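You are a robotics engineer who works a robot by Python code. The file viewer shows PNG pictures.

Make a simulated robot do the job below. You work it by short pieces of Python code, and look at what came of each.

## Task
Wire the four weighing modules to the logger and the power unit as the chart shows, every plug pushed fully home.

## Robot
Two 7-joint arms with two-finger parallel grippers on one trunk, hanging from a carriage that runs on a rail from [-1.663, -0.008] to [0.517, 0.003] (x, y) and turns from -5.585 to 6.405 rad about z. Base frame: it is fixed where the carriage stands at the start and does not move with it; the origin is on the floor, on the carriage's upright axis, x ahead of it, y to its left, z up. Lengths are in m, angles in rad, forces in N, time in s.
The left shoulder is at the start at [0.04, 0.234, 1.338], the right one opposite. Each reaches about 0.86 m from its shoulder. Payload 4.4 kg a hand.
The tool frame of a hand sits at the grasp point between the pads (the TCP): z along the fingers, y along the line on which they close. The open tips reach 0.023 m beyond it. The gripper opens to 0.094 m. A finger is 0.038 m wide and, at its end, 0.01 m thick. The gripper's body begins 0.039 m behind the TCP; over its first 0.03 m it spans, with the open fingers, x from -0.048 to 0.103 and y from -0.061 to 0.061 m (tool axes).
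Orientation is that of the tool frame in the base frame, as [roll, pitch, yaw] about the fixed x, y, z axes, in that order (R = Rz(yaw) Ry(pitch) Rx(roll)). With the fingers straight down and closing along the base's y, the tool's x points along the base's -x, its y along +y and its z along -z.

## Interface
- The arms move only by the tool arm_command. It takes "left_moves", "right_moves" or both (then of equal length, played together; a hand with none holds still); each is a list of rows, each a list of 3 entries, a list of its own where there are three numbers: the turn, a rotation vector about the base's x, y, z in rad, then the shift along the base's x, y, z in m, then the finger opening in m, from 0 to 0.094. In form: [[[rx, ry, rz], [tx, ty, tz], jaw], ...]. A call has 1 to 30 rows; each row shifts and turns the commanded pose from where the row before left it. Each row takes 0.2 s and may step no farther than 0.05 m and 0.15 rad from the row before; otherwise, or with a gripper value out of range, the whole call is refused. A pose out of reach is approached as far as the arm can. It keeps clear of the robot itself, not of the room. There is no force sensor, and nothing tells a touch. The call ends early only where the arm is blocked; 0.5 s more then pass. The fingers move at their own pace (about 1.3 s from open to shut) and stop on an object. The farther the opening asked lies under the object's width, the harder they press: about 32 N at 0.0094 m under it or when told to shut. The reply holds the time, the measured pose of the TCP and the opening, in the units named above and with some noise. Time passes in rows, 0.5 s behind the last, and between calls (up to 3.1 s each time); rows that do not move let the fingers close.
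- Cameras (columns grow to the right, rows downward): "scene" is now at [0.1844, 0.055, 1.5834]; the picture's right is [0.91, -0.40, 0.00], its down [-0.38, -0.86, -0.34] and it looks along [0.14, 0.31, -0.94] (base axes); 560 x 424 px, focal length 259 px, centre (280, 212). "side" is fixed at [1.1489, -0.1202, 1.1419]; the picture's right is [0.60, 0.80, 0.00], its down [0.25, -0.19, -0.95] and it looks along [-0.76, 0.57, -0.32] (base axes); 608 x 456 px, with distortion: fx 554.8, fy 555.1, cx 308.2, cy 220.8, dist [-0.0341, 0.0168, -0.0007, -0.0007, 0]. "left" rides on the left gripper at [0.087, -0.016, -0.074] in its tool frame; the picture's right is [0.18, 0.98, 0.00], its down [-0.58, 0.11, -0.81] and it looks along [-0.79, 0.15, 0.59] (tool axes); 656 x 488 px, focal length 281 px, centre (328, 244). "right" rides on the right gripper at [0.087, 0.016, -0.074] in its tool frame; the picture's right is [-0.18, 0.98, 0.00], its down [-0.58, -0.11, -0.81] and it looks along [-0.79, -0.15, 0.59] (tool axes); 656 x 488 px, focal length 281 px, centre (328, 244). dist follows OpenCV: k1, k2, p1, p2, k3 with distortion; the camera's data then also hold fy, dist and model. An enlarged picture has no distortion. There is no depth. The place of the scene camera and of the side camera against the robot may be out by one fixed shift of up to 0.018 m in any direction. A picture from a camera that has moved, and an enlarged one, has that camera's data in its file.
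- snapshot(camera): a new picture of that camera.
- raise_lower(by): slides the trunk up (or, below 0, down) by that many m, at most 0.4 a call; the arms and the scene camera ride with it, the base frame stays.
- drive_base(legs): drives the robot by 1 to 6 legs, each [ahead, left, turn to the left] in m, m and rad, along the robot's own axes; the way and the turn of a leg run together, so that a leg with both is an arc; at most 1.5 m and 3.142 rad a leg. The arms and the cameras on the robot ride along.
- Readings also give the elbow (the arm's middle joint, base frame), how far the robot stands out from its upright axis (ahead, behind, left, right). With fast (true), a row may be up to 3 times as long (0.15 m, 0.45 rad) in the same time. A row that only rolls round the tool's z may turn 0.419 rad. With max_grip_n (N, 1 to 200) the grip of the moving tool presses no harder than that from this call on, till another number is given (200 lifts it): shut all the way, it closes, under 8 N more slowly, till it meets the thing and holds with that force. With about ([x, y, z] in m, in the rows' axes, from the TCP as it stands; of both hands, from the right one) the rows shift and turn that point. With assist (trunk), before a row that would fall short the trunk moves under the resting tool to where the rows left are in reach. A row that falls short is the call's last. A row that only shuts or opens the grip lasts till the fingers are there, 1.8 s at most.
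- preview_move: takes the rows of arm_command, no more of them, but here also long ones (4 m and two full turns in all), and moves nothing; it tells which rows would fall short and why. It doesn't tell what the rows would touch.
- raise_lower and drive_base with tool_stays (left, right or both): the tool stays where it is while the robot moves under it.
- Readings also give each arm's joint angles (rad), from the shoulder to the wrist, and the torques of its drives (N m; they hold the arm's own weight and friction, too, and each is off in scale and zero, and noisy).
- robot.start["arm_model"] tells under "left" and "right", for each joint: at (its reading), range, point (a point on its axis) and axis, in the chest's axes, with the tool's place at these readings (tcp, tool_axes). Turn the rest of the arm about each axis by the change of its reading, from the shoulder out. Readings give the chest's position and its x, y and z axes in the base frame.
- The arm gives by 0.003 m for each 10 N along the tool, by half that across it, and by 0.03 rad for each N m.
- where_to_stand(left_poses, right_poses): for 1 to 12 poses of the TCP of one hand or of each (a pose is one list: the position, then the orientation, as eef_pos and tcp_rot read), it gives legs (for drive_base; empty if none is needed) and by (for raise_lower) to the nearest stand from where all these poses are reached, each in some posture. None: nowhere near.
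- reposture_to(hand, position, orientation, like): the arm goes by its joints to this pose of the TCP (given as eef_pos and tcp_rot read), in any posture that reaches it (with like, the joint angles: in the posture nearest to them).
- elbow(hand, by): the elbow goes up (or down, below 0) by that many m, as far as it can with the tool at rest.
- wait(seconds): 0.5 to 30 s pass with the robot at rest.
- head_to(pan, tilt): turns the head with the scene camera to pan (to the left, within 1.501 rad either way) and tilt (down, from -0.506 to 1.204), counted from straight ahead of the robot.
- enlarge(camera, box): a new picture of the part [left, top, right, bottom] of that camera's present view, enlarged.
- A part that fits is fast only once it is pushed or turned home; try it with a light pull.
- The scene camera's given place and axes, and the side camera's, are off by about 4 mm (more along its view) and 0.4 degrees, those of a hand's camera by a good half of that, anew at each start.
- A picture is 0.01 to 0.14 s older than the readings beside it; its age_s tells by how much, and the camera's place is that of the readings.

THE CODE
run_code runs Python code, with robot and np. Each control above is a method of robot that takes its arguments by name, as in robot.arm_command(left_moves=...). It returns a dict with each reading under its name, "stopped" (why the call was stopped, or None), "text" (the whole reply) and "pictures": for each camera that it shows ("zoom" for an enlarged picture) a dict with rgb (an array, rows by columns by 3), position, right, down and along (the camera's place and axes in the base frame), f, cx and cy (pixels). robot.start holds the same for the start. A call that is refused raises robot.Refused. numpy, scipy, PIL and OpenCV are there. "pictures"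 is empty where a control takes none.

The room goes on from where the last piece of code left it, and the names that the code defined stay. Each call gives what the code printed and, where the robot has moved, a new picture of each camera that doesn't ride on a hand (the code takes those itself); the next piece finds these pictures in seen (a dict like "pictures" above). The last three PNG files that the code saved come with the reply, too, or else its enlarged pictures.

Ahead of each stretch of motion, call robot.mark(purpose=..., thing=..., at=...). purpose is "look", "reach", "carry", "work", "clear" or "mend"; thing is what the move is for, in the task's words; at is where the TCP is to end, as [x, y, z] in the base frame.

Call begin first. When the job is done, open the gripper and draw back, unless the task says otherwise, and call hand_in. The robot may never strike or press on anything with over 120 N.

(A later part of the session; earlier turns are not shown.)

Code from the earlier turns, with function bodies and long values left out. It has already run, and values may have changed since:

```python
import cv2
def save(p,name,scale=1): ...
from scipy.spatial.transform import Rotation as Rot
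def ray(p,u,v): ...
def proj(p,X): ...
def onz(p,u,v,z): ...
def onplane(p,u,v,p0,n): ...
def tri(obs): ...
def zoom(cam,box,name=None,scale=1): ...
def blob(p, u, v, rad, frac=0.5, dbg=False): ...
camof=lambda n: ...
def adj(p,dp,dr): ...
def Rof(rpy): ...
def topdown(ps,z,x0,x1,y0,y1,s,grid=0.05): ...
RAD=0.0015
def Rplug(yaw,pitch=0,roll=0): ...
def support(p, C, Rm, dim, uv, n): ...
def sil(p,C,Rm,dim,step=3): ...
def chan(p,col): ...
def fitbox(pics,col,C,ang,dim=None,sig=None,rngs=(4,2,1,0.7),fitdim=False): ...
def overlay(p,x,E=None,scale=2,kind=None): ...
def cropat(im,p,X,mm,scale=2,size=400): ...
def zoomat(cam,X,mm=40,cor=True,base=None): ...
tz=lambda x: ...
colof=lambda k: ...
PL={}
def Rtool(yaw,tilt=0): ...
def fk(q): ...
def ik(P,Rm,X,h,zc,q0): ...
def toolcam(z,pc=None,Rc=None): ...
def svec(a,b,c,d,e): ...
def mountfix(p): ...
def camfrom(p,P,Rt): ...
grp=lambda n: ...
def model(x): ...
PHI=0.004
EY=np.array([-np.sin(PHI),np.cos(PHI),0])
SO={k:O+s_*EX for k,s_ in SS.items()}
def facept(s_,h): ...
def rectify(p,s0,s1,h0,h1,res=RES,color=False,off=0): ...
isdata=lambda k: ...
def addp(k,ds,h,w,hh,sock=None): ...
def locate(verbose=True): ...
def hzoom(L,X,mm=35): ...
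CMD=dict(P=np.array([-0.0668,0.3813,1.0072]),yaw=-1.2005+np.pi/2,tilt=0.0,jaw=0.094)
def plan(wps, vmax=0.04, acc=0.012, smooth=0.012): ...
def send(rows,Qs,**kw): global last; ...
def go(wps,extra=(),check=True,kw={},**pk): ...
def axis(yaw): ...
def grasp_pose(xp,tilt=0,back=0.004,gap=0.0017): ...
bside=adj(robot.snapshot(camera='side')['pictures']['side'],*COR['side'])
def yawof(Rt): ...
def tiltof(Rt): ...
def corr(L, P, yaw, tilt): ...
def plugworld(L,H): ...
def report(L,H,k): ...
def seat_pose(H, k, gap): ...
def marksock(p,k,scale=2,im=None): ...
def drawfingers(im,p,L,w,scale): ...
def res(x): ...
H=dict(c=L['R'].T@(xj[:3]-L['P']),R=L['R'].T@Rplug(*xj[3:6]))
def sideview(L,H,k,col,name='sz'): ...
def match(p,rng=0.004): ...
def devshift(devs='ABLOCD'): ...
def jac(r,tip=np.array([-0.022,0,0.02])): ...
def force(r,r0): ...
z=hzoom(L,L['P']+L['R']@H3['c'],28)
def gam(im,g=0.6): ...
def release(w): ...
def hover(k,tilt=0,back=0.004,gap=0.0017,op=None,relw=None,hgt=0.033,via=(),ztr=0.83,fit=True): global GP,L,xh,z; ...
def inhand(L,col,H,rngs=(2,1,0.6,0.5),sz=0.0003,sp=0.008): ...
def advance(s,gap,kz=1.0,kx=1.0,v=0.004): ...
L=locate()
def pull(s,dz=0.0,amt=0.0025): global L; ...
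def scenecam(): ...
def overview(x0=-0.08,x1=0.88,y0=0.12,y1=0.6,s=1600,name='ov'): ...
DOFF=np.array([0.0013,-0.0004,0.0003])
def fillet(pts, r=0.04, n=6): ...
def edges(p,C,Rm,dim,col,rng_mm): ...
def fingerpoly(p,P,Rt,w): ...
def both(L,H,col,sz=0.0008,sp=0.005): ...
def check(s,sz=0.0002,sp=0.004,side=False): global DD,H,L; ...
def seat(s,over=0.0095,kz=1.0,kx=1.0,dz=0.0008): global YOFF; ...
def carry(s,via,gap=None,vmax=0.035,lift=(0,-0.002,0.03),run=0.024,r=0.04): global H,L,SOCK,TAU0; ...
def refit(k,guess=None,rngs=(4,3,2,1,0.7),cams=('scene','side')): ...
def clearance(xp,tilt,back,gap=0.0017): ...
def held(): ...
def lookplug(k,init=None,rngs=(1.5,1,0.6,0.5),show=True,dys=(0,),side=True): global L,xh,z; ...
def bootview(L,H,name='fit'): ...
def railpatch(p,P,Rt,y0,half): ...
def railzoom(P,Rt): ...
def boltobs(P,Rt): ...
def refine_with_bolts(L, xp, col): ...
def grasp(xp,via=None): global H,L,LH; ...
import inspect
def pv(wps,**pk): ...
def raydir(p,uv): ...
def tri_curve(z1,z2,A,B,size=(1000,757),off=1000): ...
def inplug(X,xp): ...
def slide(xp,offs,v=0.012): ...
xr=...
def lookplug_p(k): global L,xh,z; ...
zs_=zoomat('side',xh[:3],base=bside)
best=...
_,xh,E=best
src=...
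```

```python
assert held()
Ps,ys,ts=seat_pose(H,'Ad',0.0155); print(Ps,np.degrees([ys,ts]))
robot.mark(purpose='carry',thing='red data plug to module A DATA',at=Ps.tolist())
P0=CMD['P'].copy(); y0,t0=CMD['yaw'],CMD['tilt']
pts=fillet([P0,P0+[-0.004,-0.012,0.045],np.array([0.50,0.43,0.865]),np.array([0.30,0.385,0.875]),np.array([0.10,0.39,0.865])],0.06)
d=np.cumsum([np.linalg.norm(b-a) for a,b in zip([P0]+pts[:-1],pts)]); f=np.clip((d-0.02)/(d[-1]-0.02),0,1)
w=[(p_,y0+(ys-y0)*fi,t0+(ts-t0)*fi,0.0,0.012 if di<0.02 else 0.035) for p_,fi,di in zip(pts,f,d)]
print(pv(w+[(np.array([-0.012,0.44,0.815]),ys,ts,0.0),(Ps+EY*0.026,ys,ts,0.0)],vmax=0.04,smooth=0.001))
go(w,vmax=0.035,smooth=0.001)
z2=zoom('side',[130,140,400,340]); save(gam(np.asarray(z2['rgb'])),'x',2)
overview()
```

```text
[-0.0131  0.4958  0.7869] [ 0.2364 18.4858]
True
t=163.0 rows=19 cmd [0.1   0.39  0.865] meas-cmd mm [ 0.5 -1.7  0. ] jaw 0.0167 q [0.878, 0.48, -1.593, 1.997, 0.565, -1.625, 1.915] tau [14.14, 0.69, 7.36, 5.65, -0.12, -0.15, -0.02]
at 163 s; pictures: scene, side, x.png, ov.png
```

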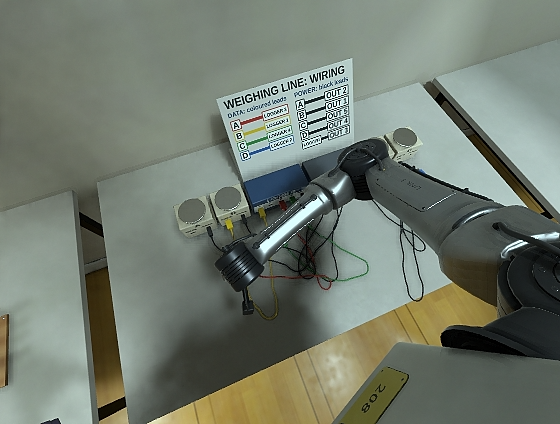

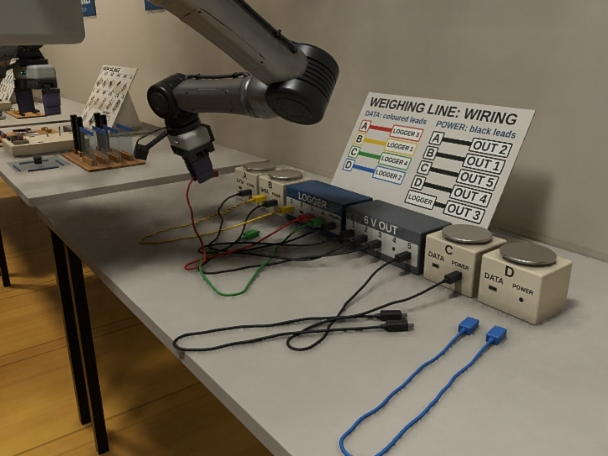

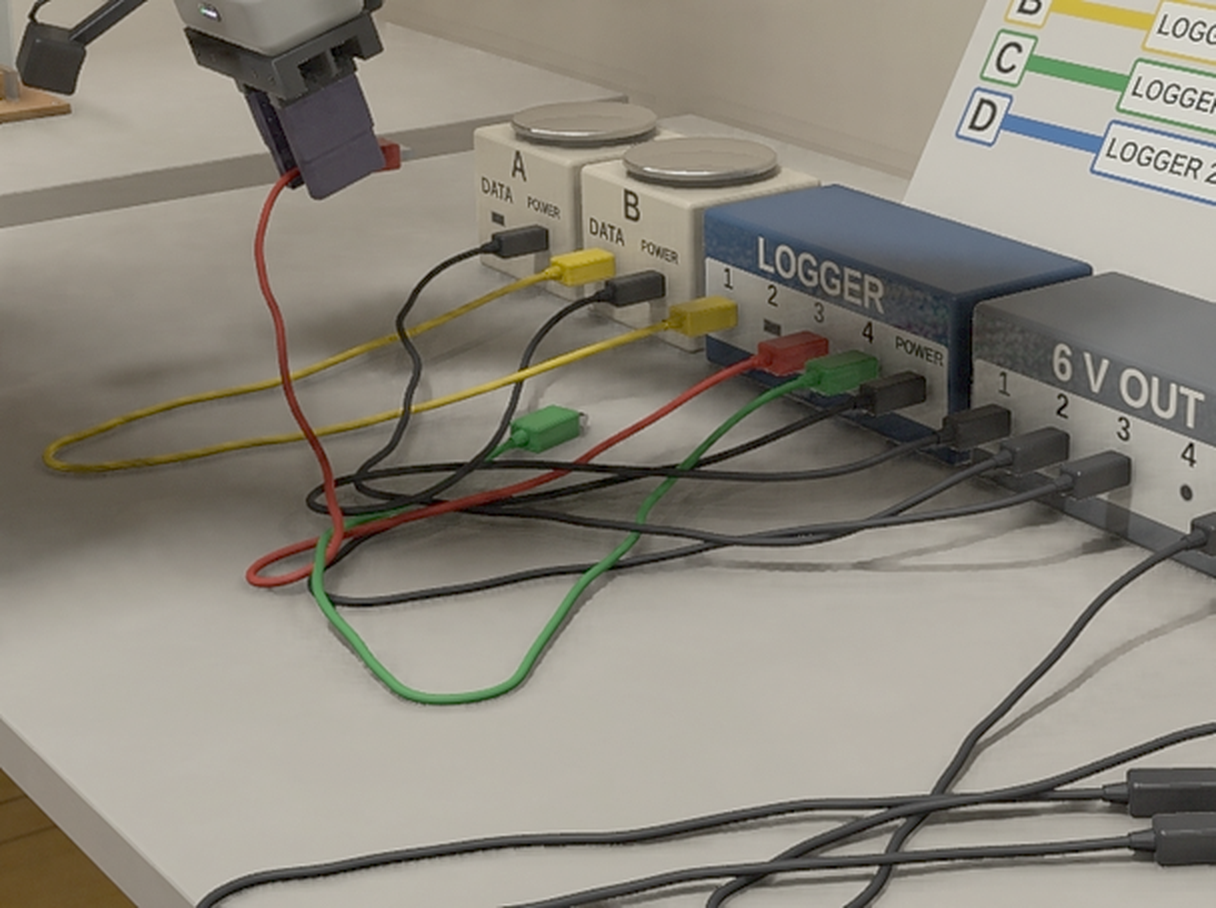

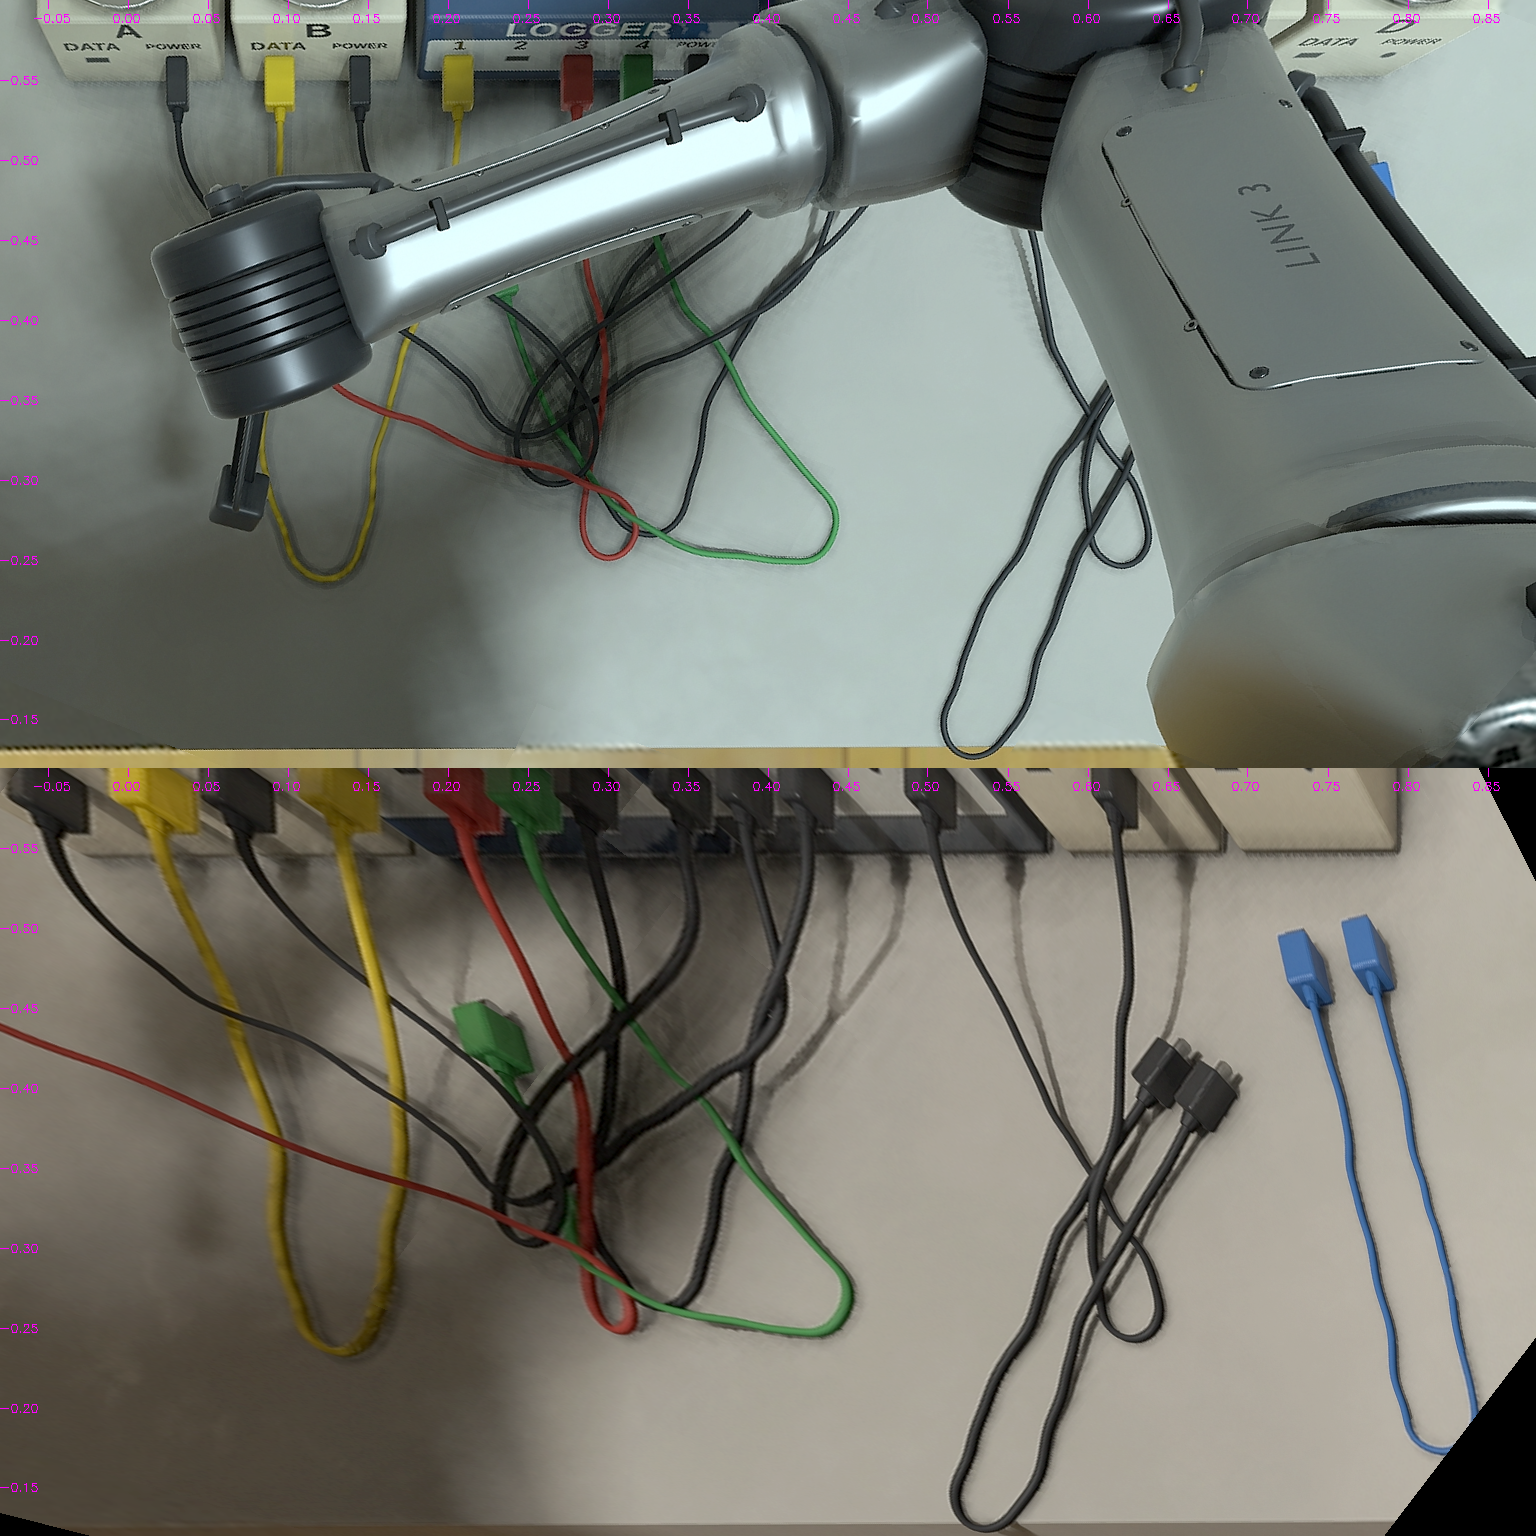

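```python
z1=zoomat('scene',np.array([0.29,0.32,0.745])); z2=zoomat('side',np.array([0.29,0.32,0.745]))
save(np.hstack([cv2.resize(gam(np.asarray(z1['rgb'])),(1000,757),interpolation=cv2.INTER_CUBIC),cv2.resize(gam(np.asarray(z2['rgb'])),(1000,757),interpolation=cv2.INTER_CUBIC)]),'x')
p=robot.snapshot(camera='right')['pictures']['right']; save(gam(np.asarray(p['rgb'])),'y',2)
```

```text
at 163 s; pictures: x.png, y.png
```

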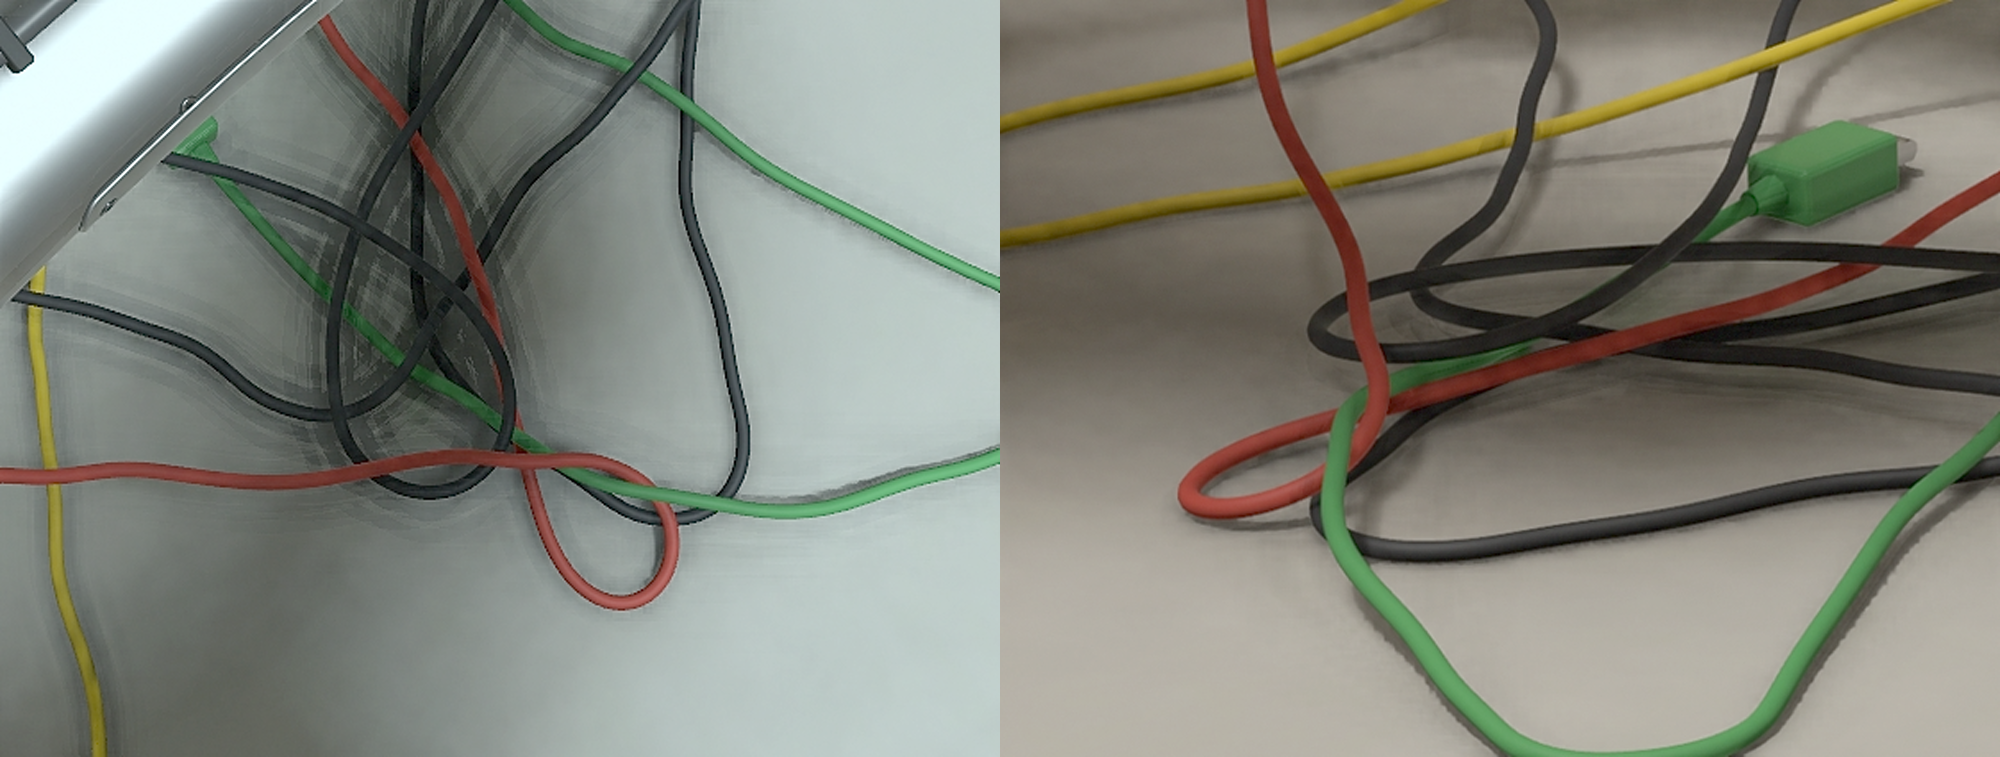

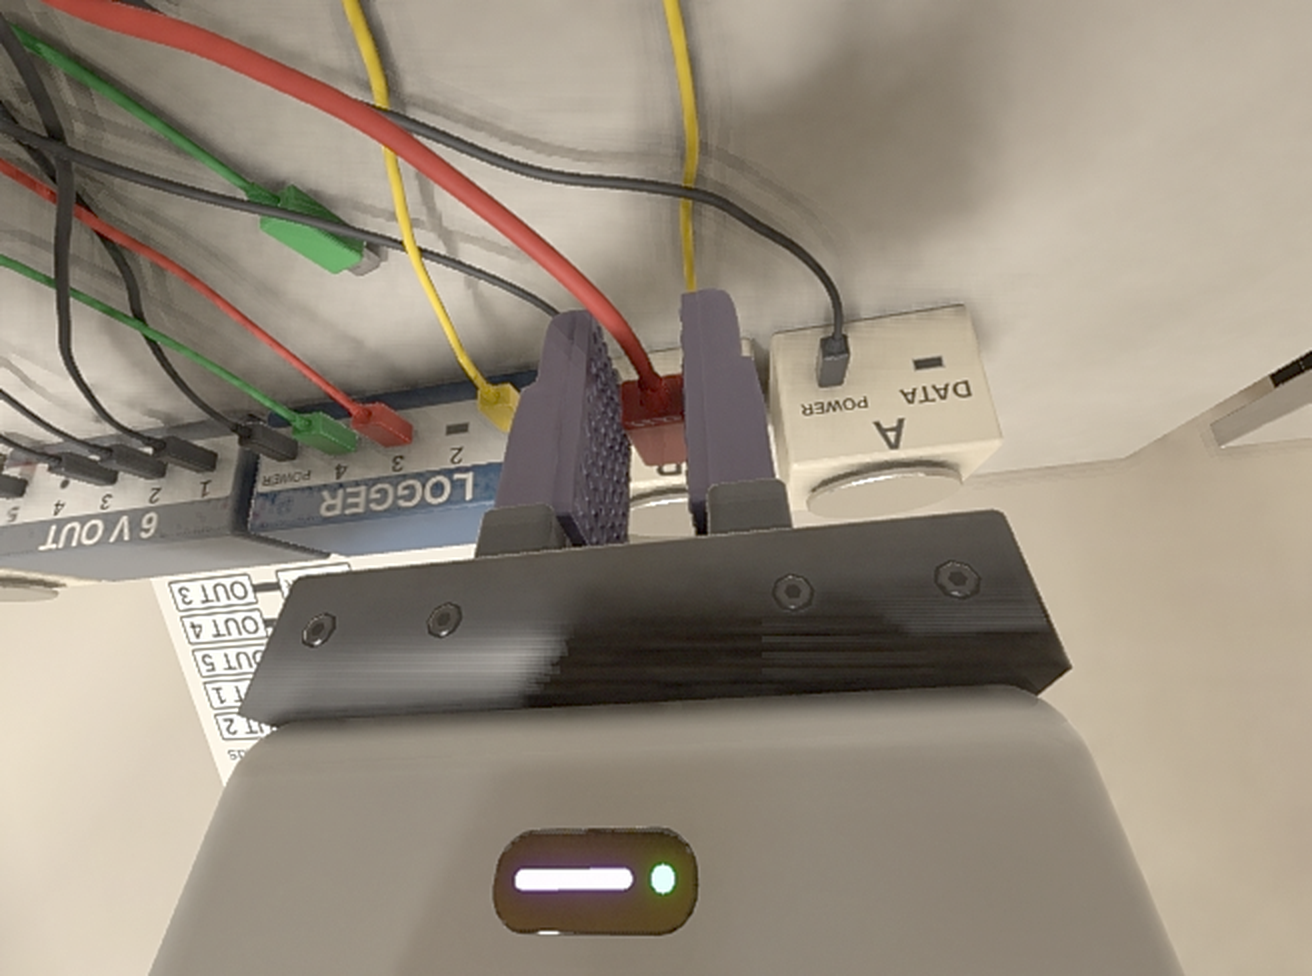

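```python
robot.mark(purpose='carry',thing='red data plug: draw its lead out from under the green one',at=[0.15,0.40,1.04])
P0=CMD['P'].copy()
pts=fillet([P0,np.array([0.125,0.395,0.95]),np.array([0.15,0.40,1.04])],0.05)
go([(p_,CMD['yaw'],CMD['tilt'],0.0) for p_ in pts],vmax=0.03,smooth=0.001)
def pair(X,name='x'):
    global z1,z2
    z1=zoomat('scene',np.array(X)); z2=zoomat('side',np.array(X))
    save(np.hstack([cv2.resize(gam(np.asarray(z1['rgb'])),(1000,757),interpolation=cv2.INTER_CUBIC),cv2.resize(gam(np.asarray(z2['rgb'])),(1000,757),interpolation=cv2.INTER_CUBIC)]),name)
z2=zoom('side',[110,80,400,340]); save(gam(np.asarray(z2['rgb'])),'y',2)
pair([0.27,0.35,0.76])
```

```text
t=165.2 rows=9 cmd [0.15 0.4  1.04] meas-cmd mm [ 0.  -0.6 -2.3] jaw 0.0167 q [1.274, 0.641, -1.553, 2.354, 1.004, -1.773, 2.042] tau [14.47, 0.83, 8.04, 2.49, -0.35, -0.2, -0.1]
at 166 s; pictures: scene, side, y.png, x.png
```

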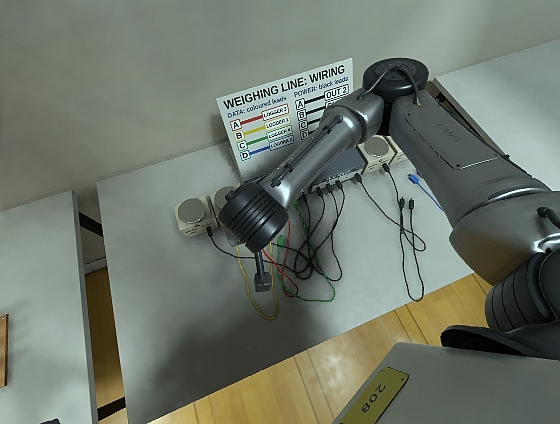

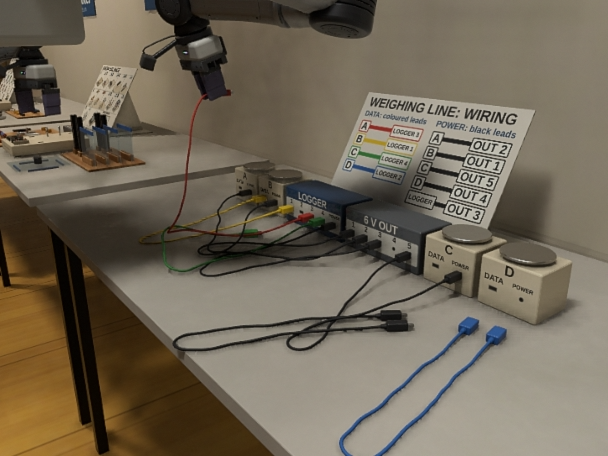

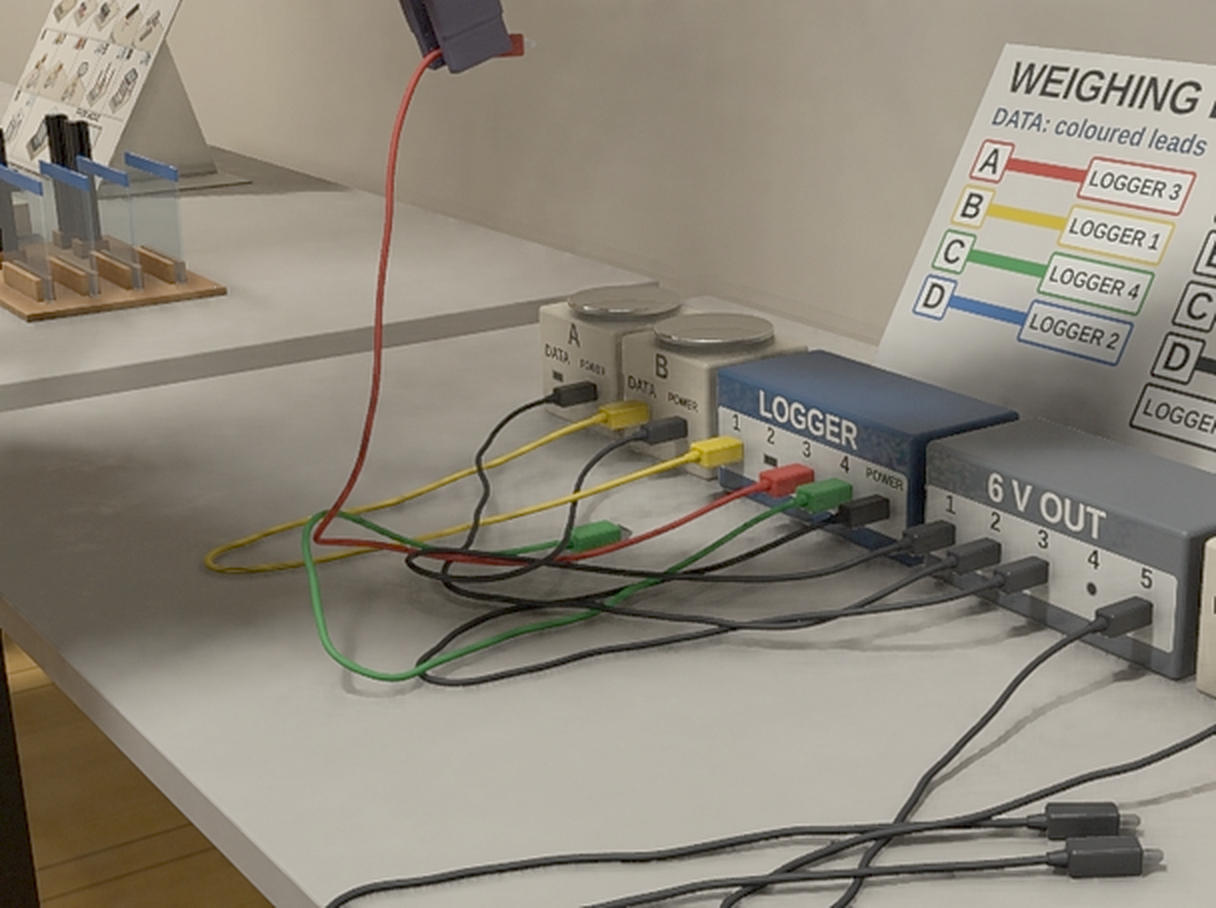

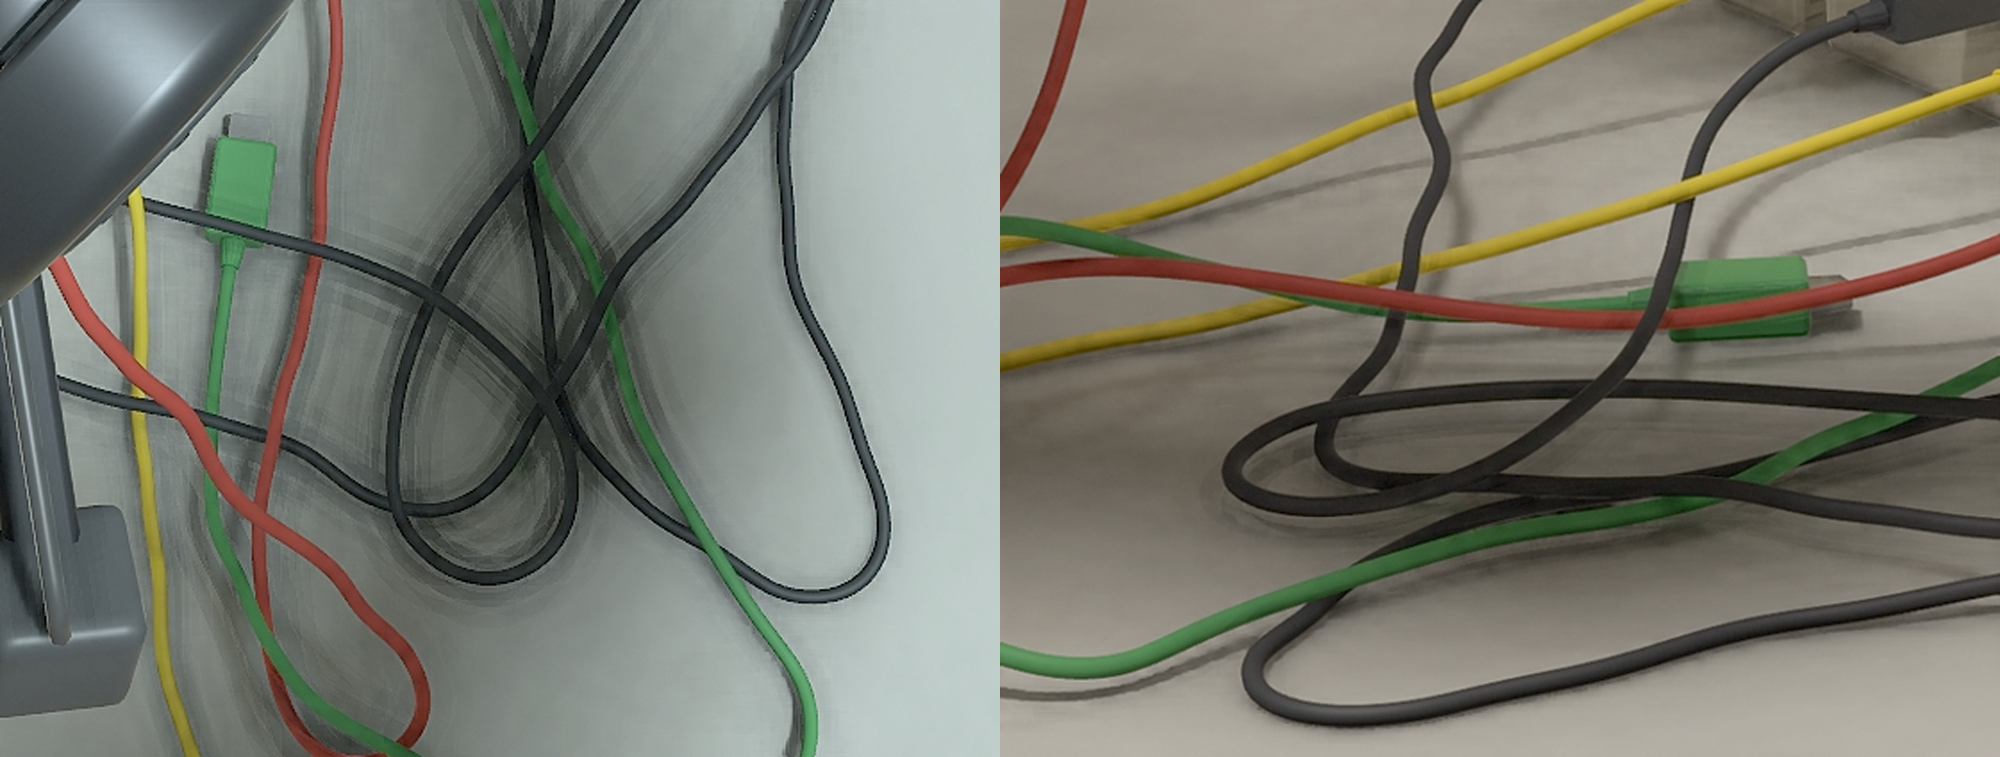

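```python
pair([0.225,0.285,0.785])
overview()
```

```text
at 166 s; pictures: x.png, ov.png
```

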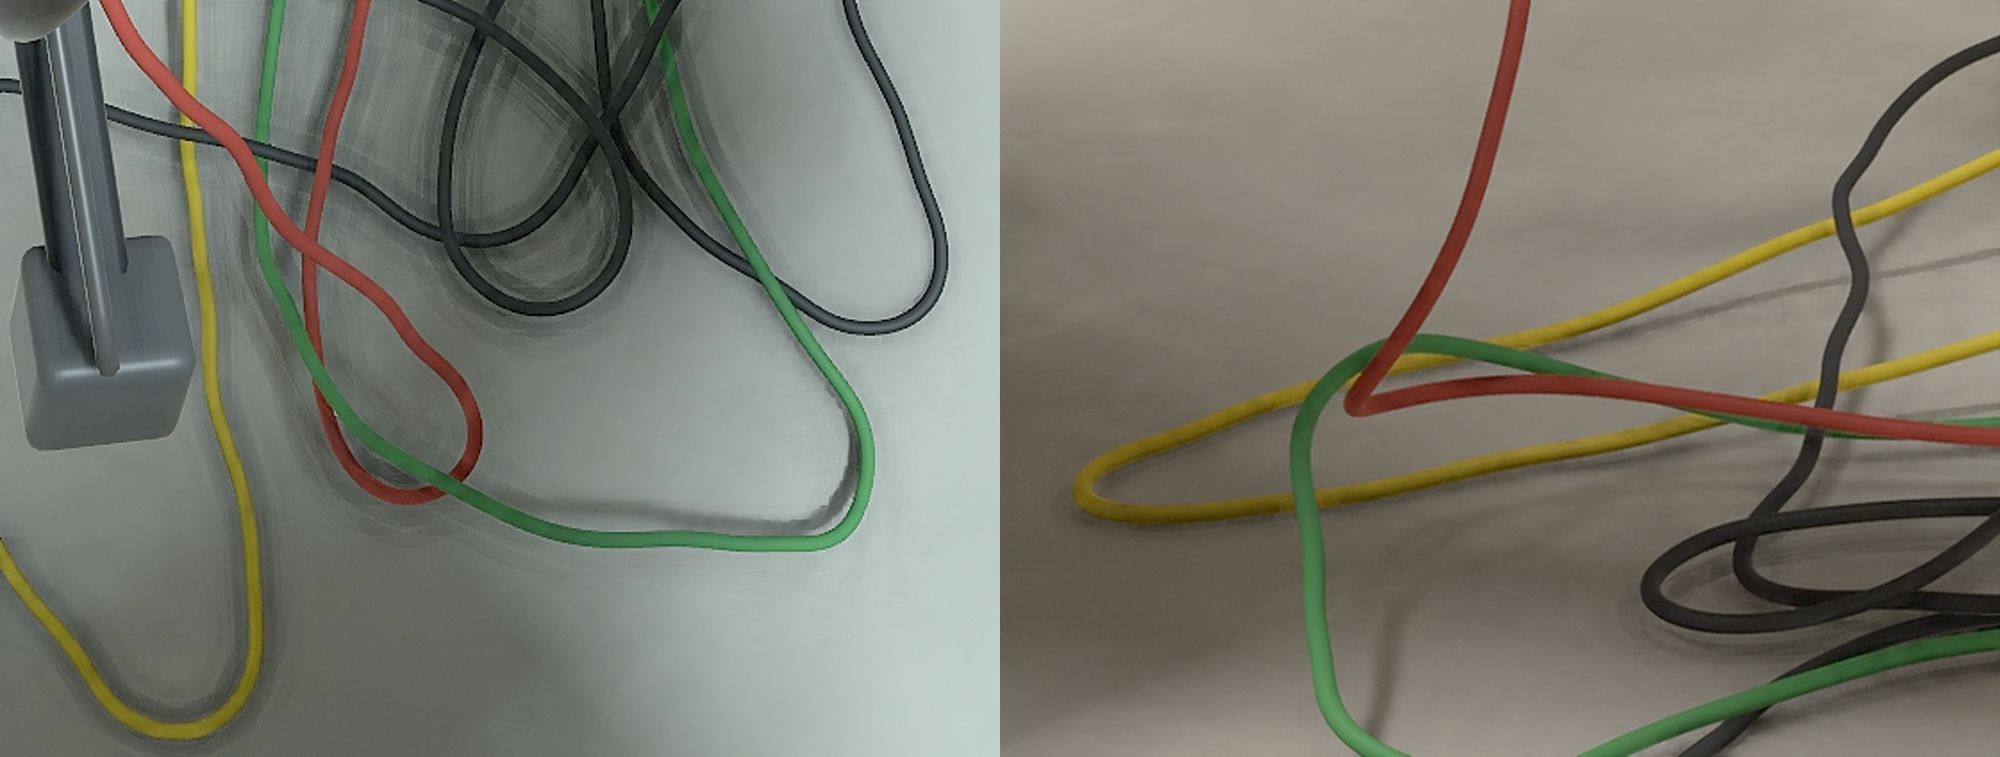

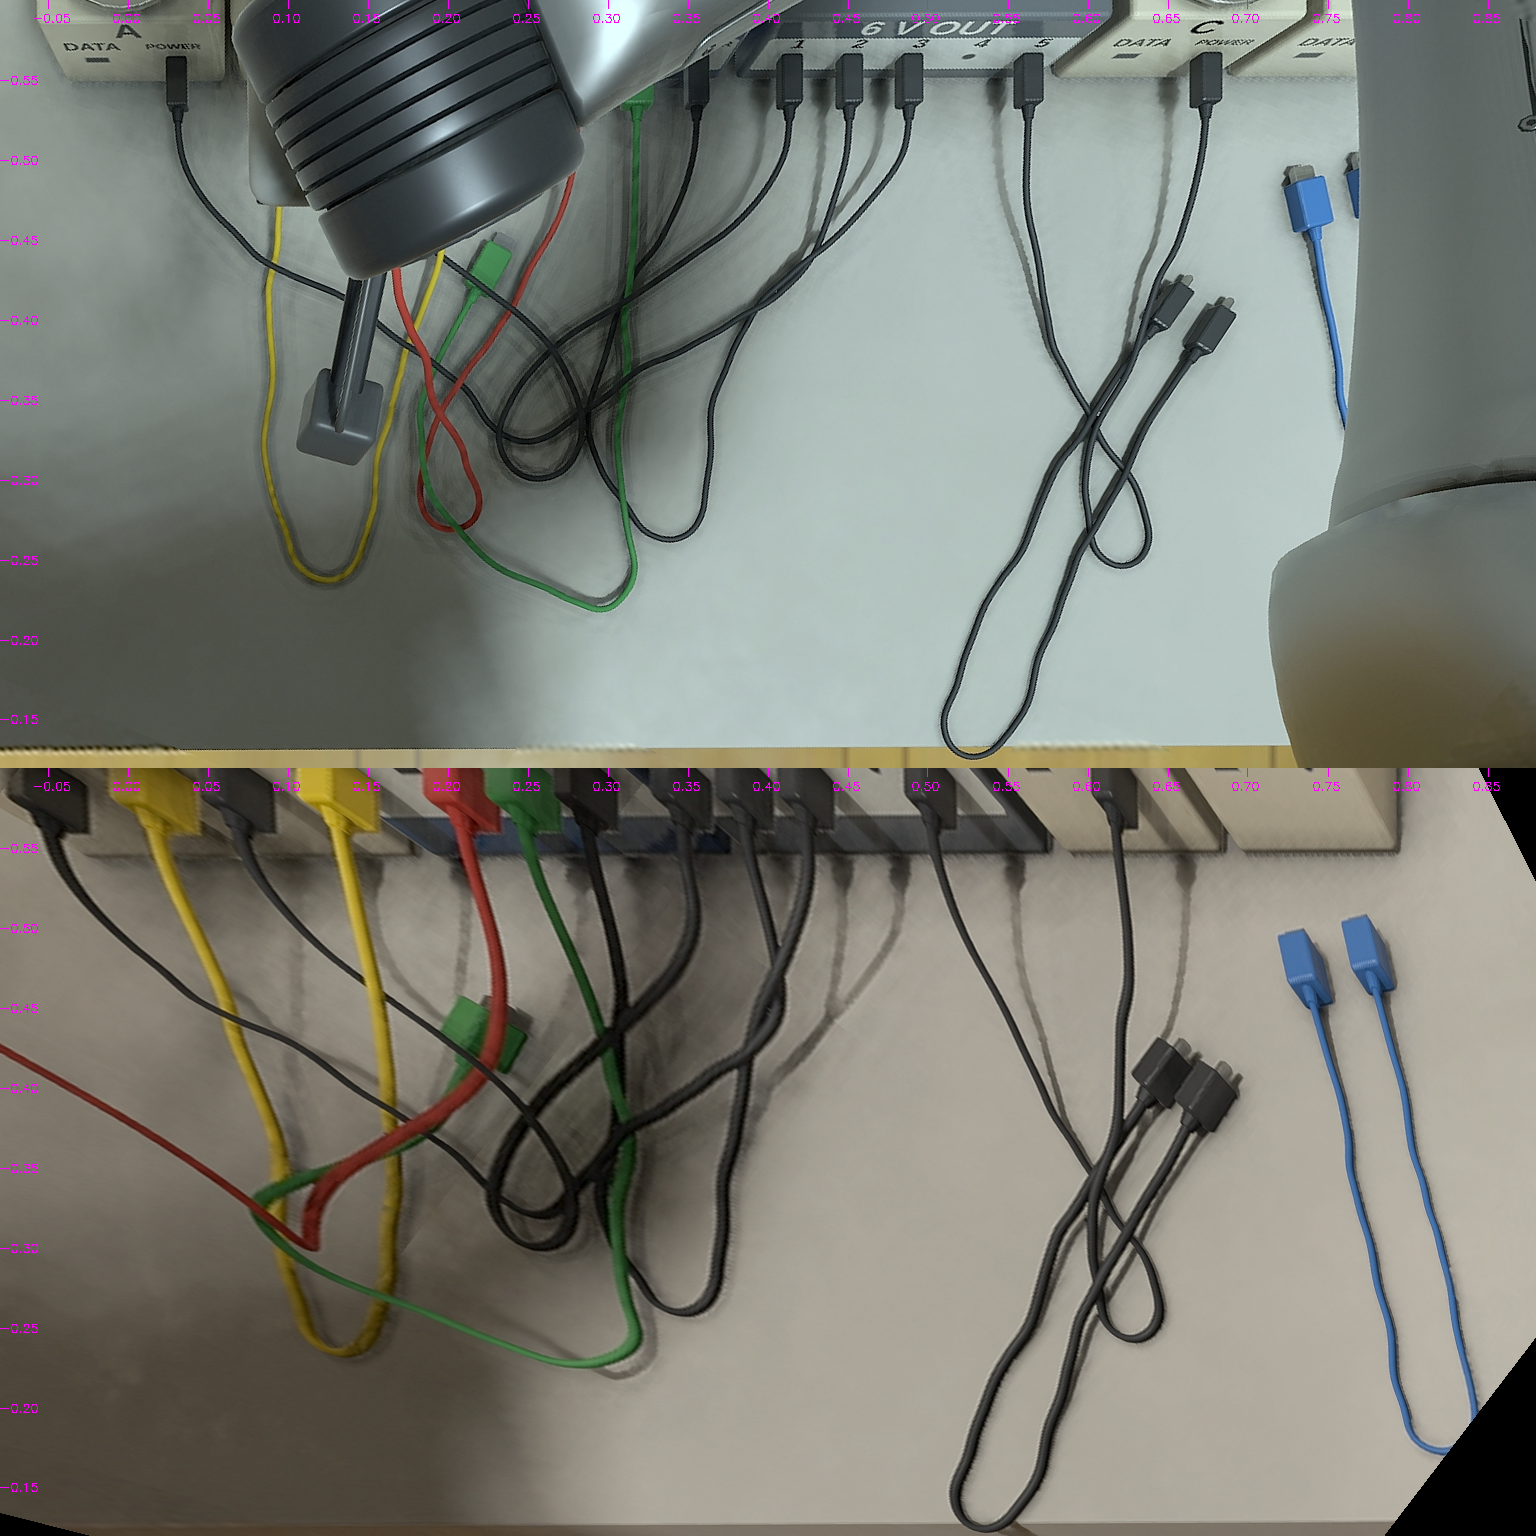

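```python
robot.mark(purpose='carry',thing='red data plug: draw its lead out from under the green one',at=[0.19,0.46,1.08])
go([(np.array([0.19,0.46,1.08]),CMD['yaw'],CMD['tilt'],0.0)],vmax=0.035)
z2=zoom('side',[110,60,400,340]); save(gam(np.asarray(z2['rgb'])),'y',2)
pair([0.24,0.34,0.78])
```

```text
t=167.1 rows=5 cmd [0.19 0.46 1.08] meas-cmd mm [ 1.7  0.4 -1.8] jaw 0.0166 q [1.349, 0.822, -1.47, 2.313, 1.101, -1.71, 1.819] tau [14.25, 1.23, 8.29, 1.94, -0.32, -0.19, -0.11]
at 168 s; pictures: scene, side, y.png, x.png
```

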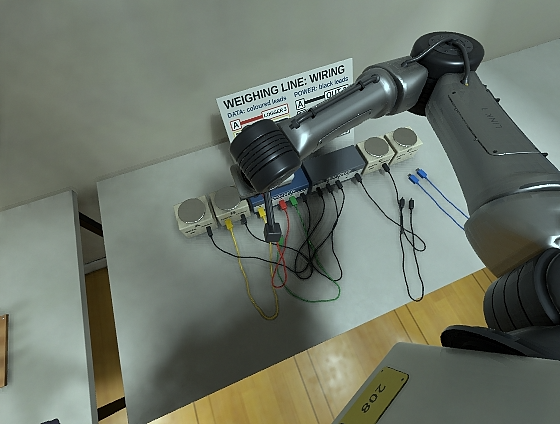

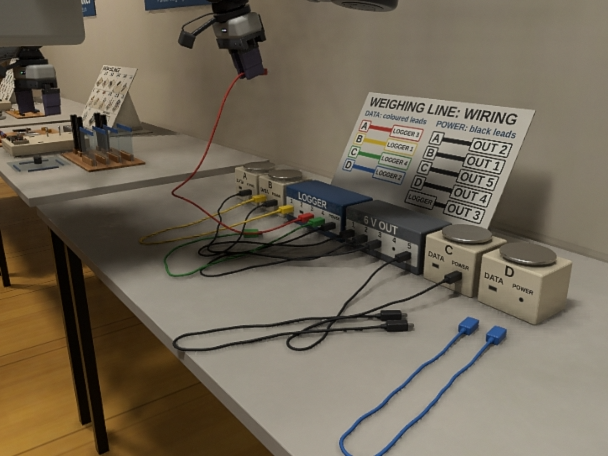

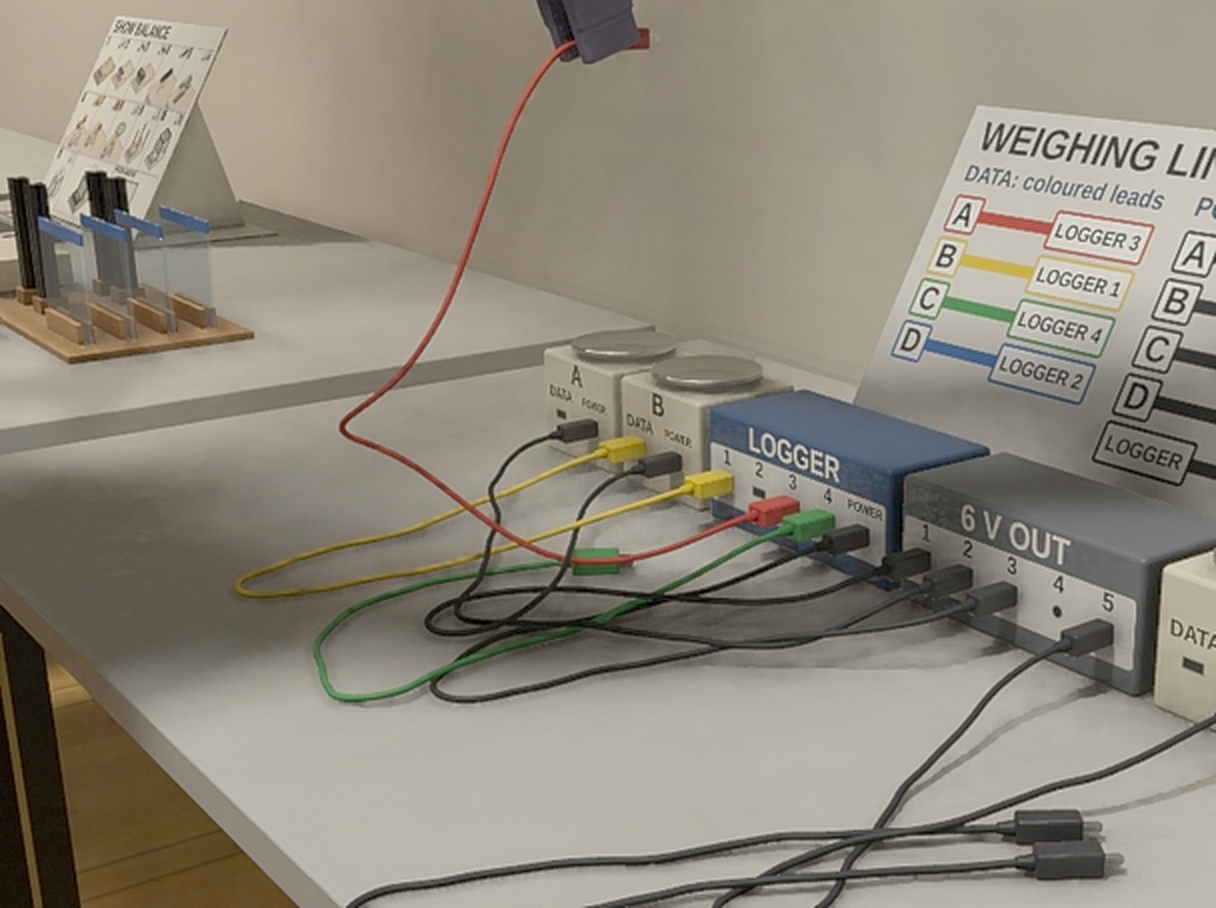

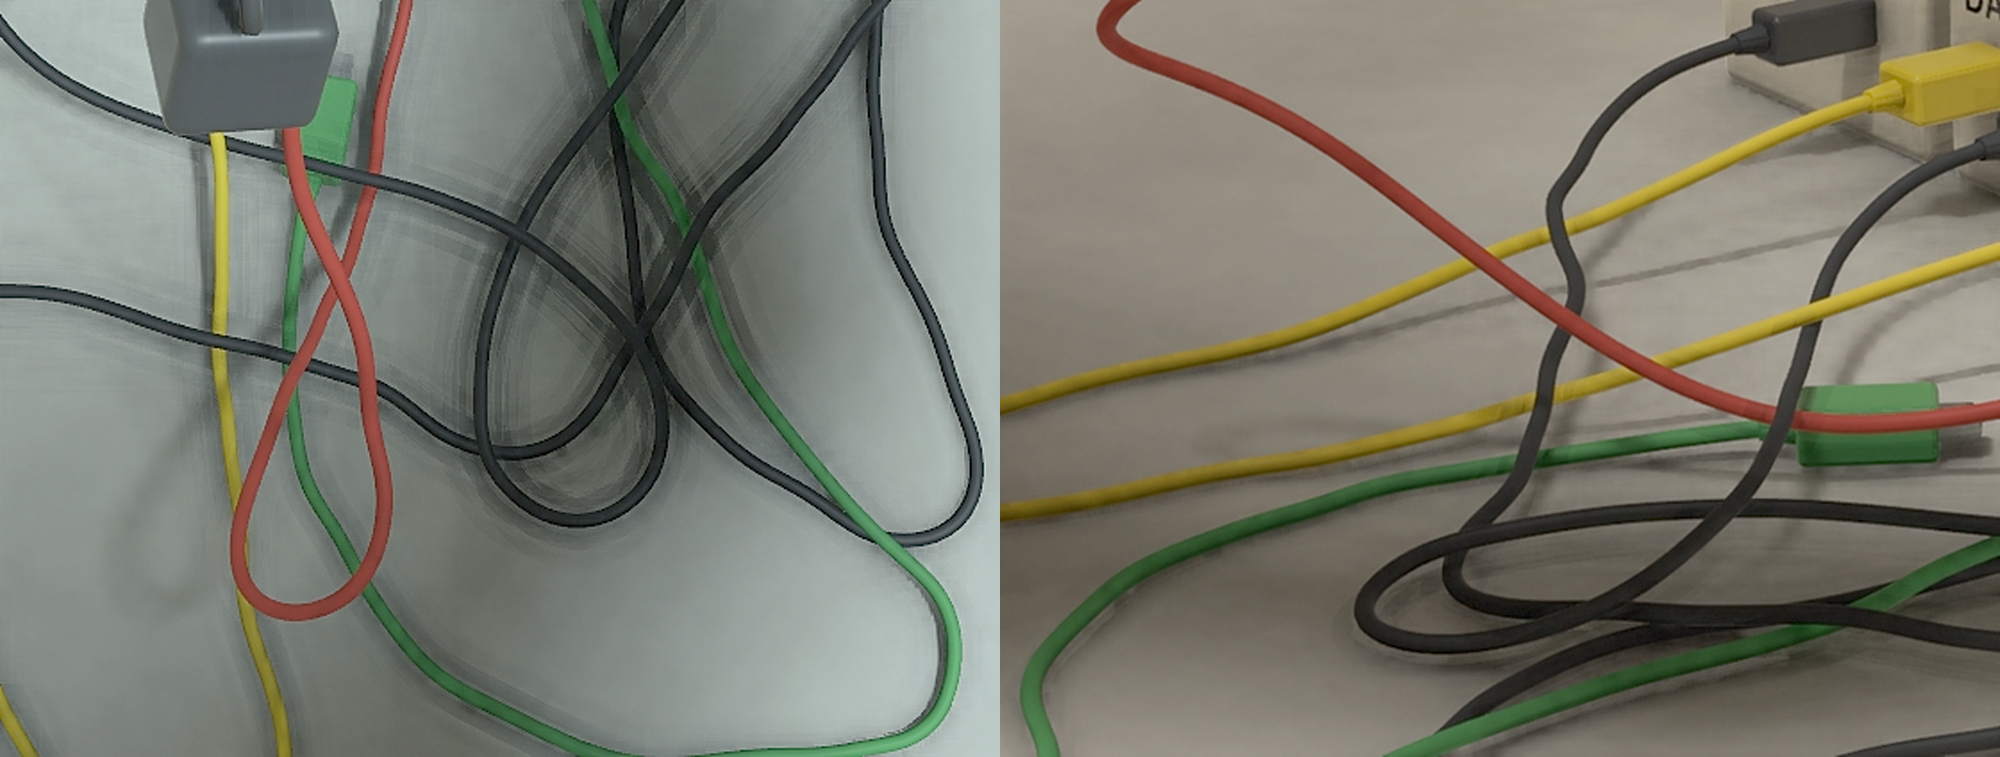

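```python
carry('Ad',[(0.03,0.43,1.01),(-0.02,0.42,0.87),(-0.015,0.44,0.805)],lift=None,r=0.06)
overview()
```

```text
t=171.6 rows=17 cmd [-0.0144  0.4962  0.7866] meas-cmd mm [-0.  -0.4  0.2] jaw 0.0166 q [1.007, 0.145, -1.73, 1.236, 0.742, -1.218, 1.728] tau [18.11, -2.65, 7.39, 3.66, -0.3, -0.1, -0.05]
loc n=6 rms=0.06 P [-0.0127  0.4959  0.7848] vs cam reading mm [-0.  -1.   0.6] rot mrad [-0.  -0.2  0.6] | vs cmd mm [ 1.7 -0.3 -1.8] mrad [ 3.2  1.1 -7.3] sd [0.16 0.35 0.18 1.79 0.89 1.39]
both: shift mm [-0.11 -0.73  0.16] side pts 21
front face vs socket mm: side 0.65 gap 16.05 up -1.79 yaw,pitch,roll deg [-0.42  0.14  0.06]
at 172 s; pictures: scene, side, chk.png, ov.png
```

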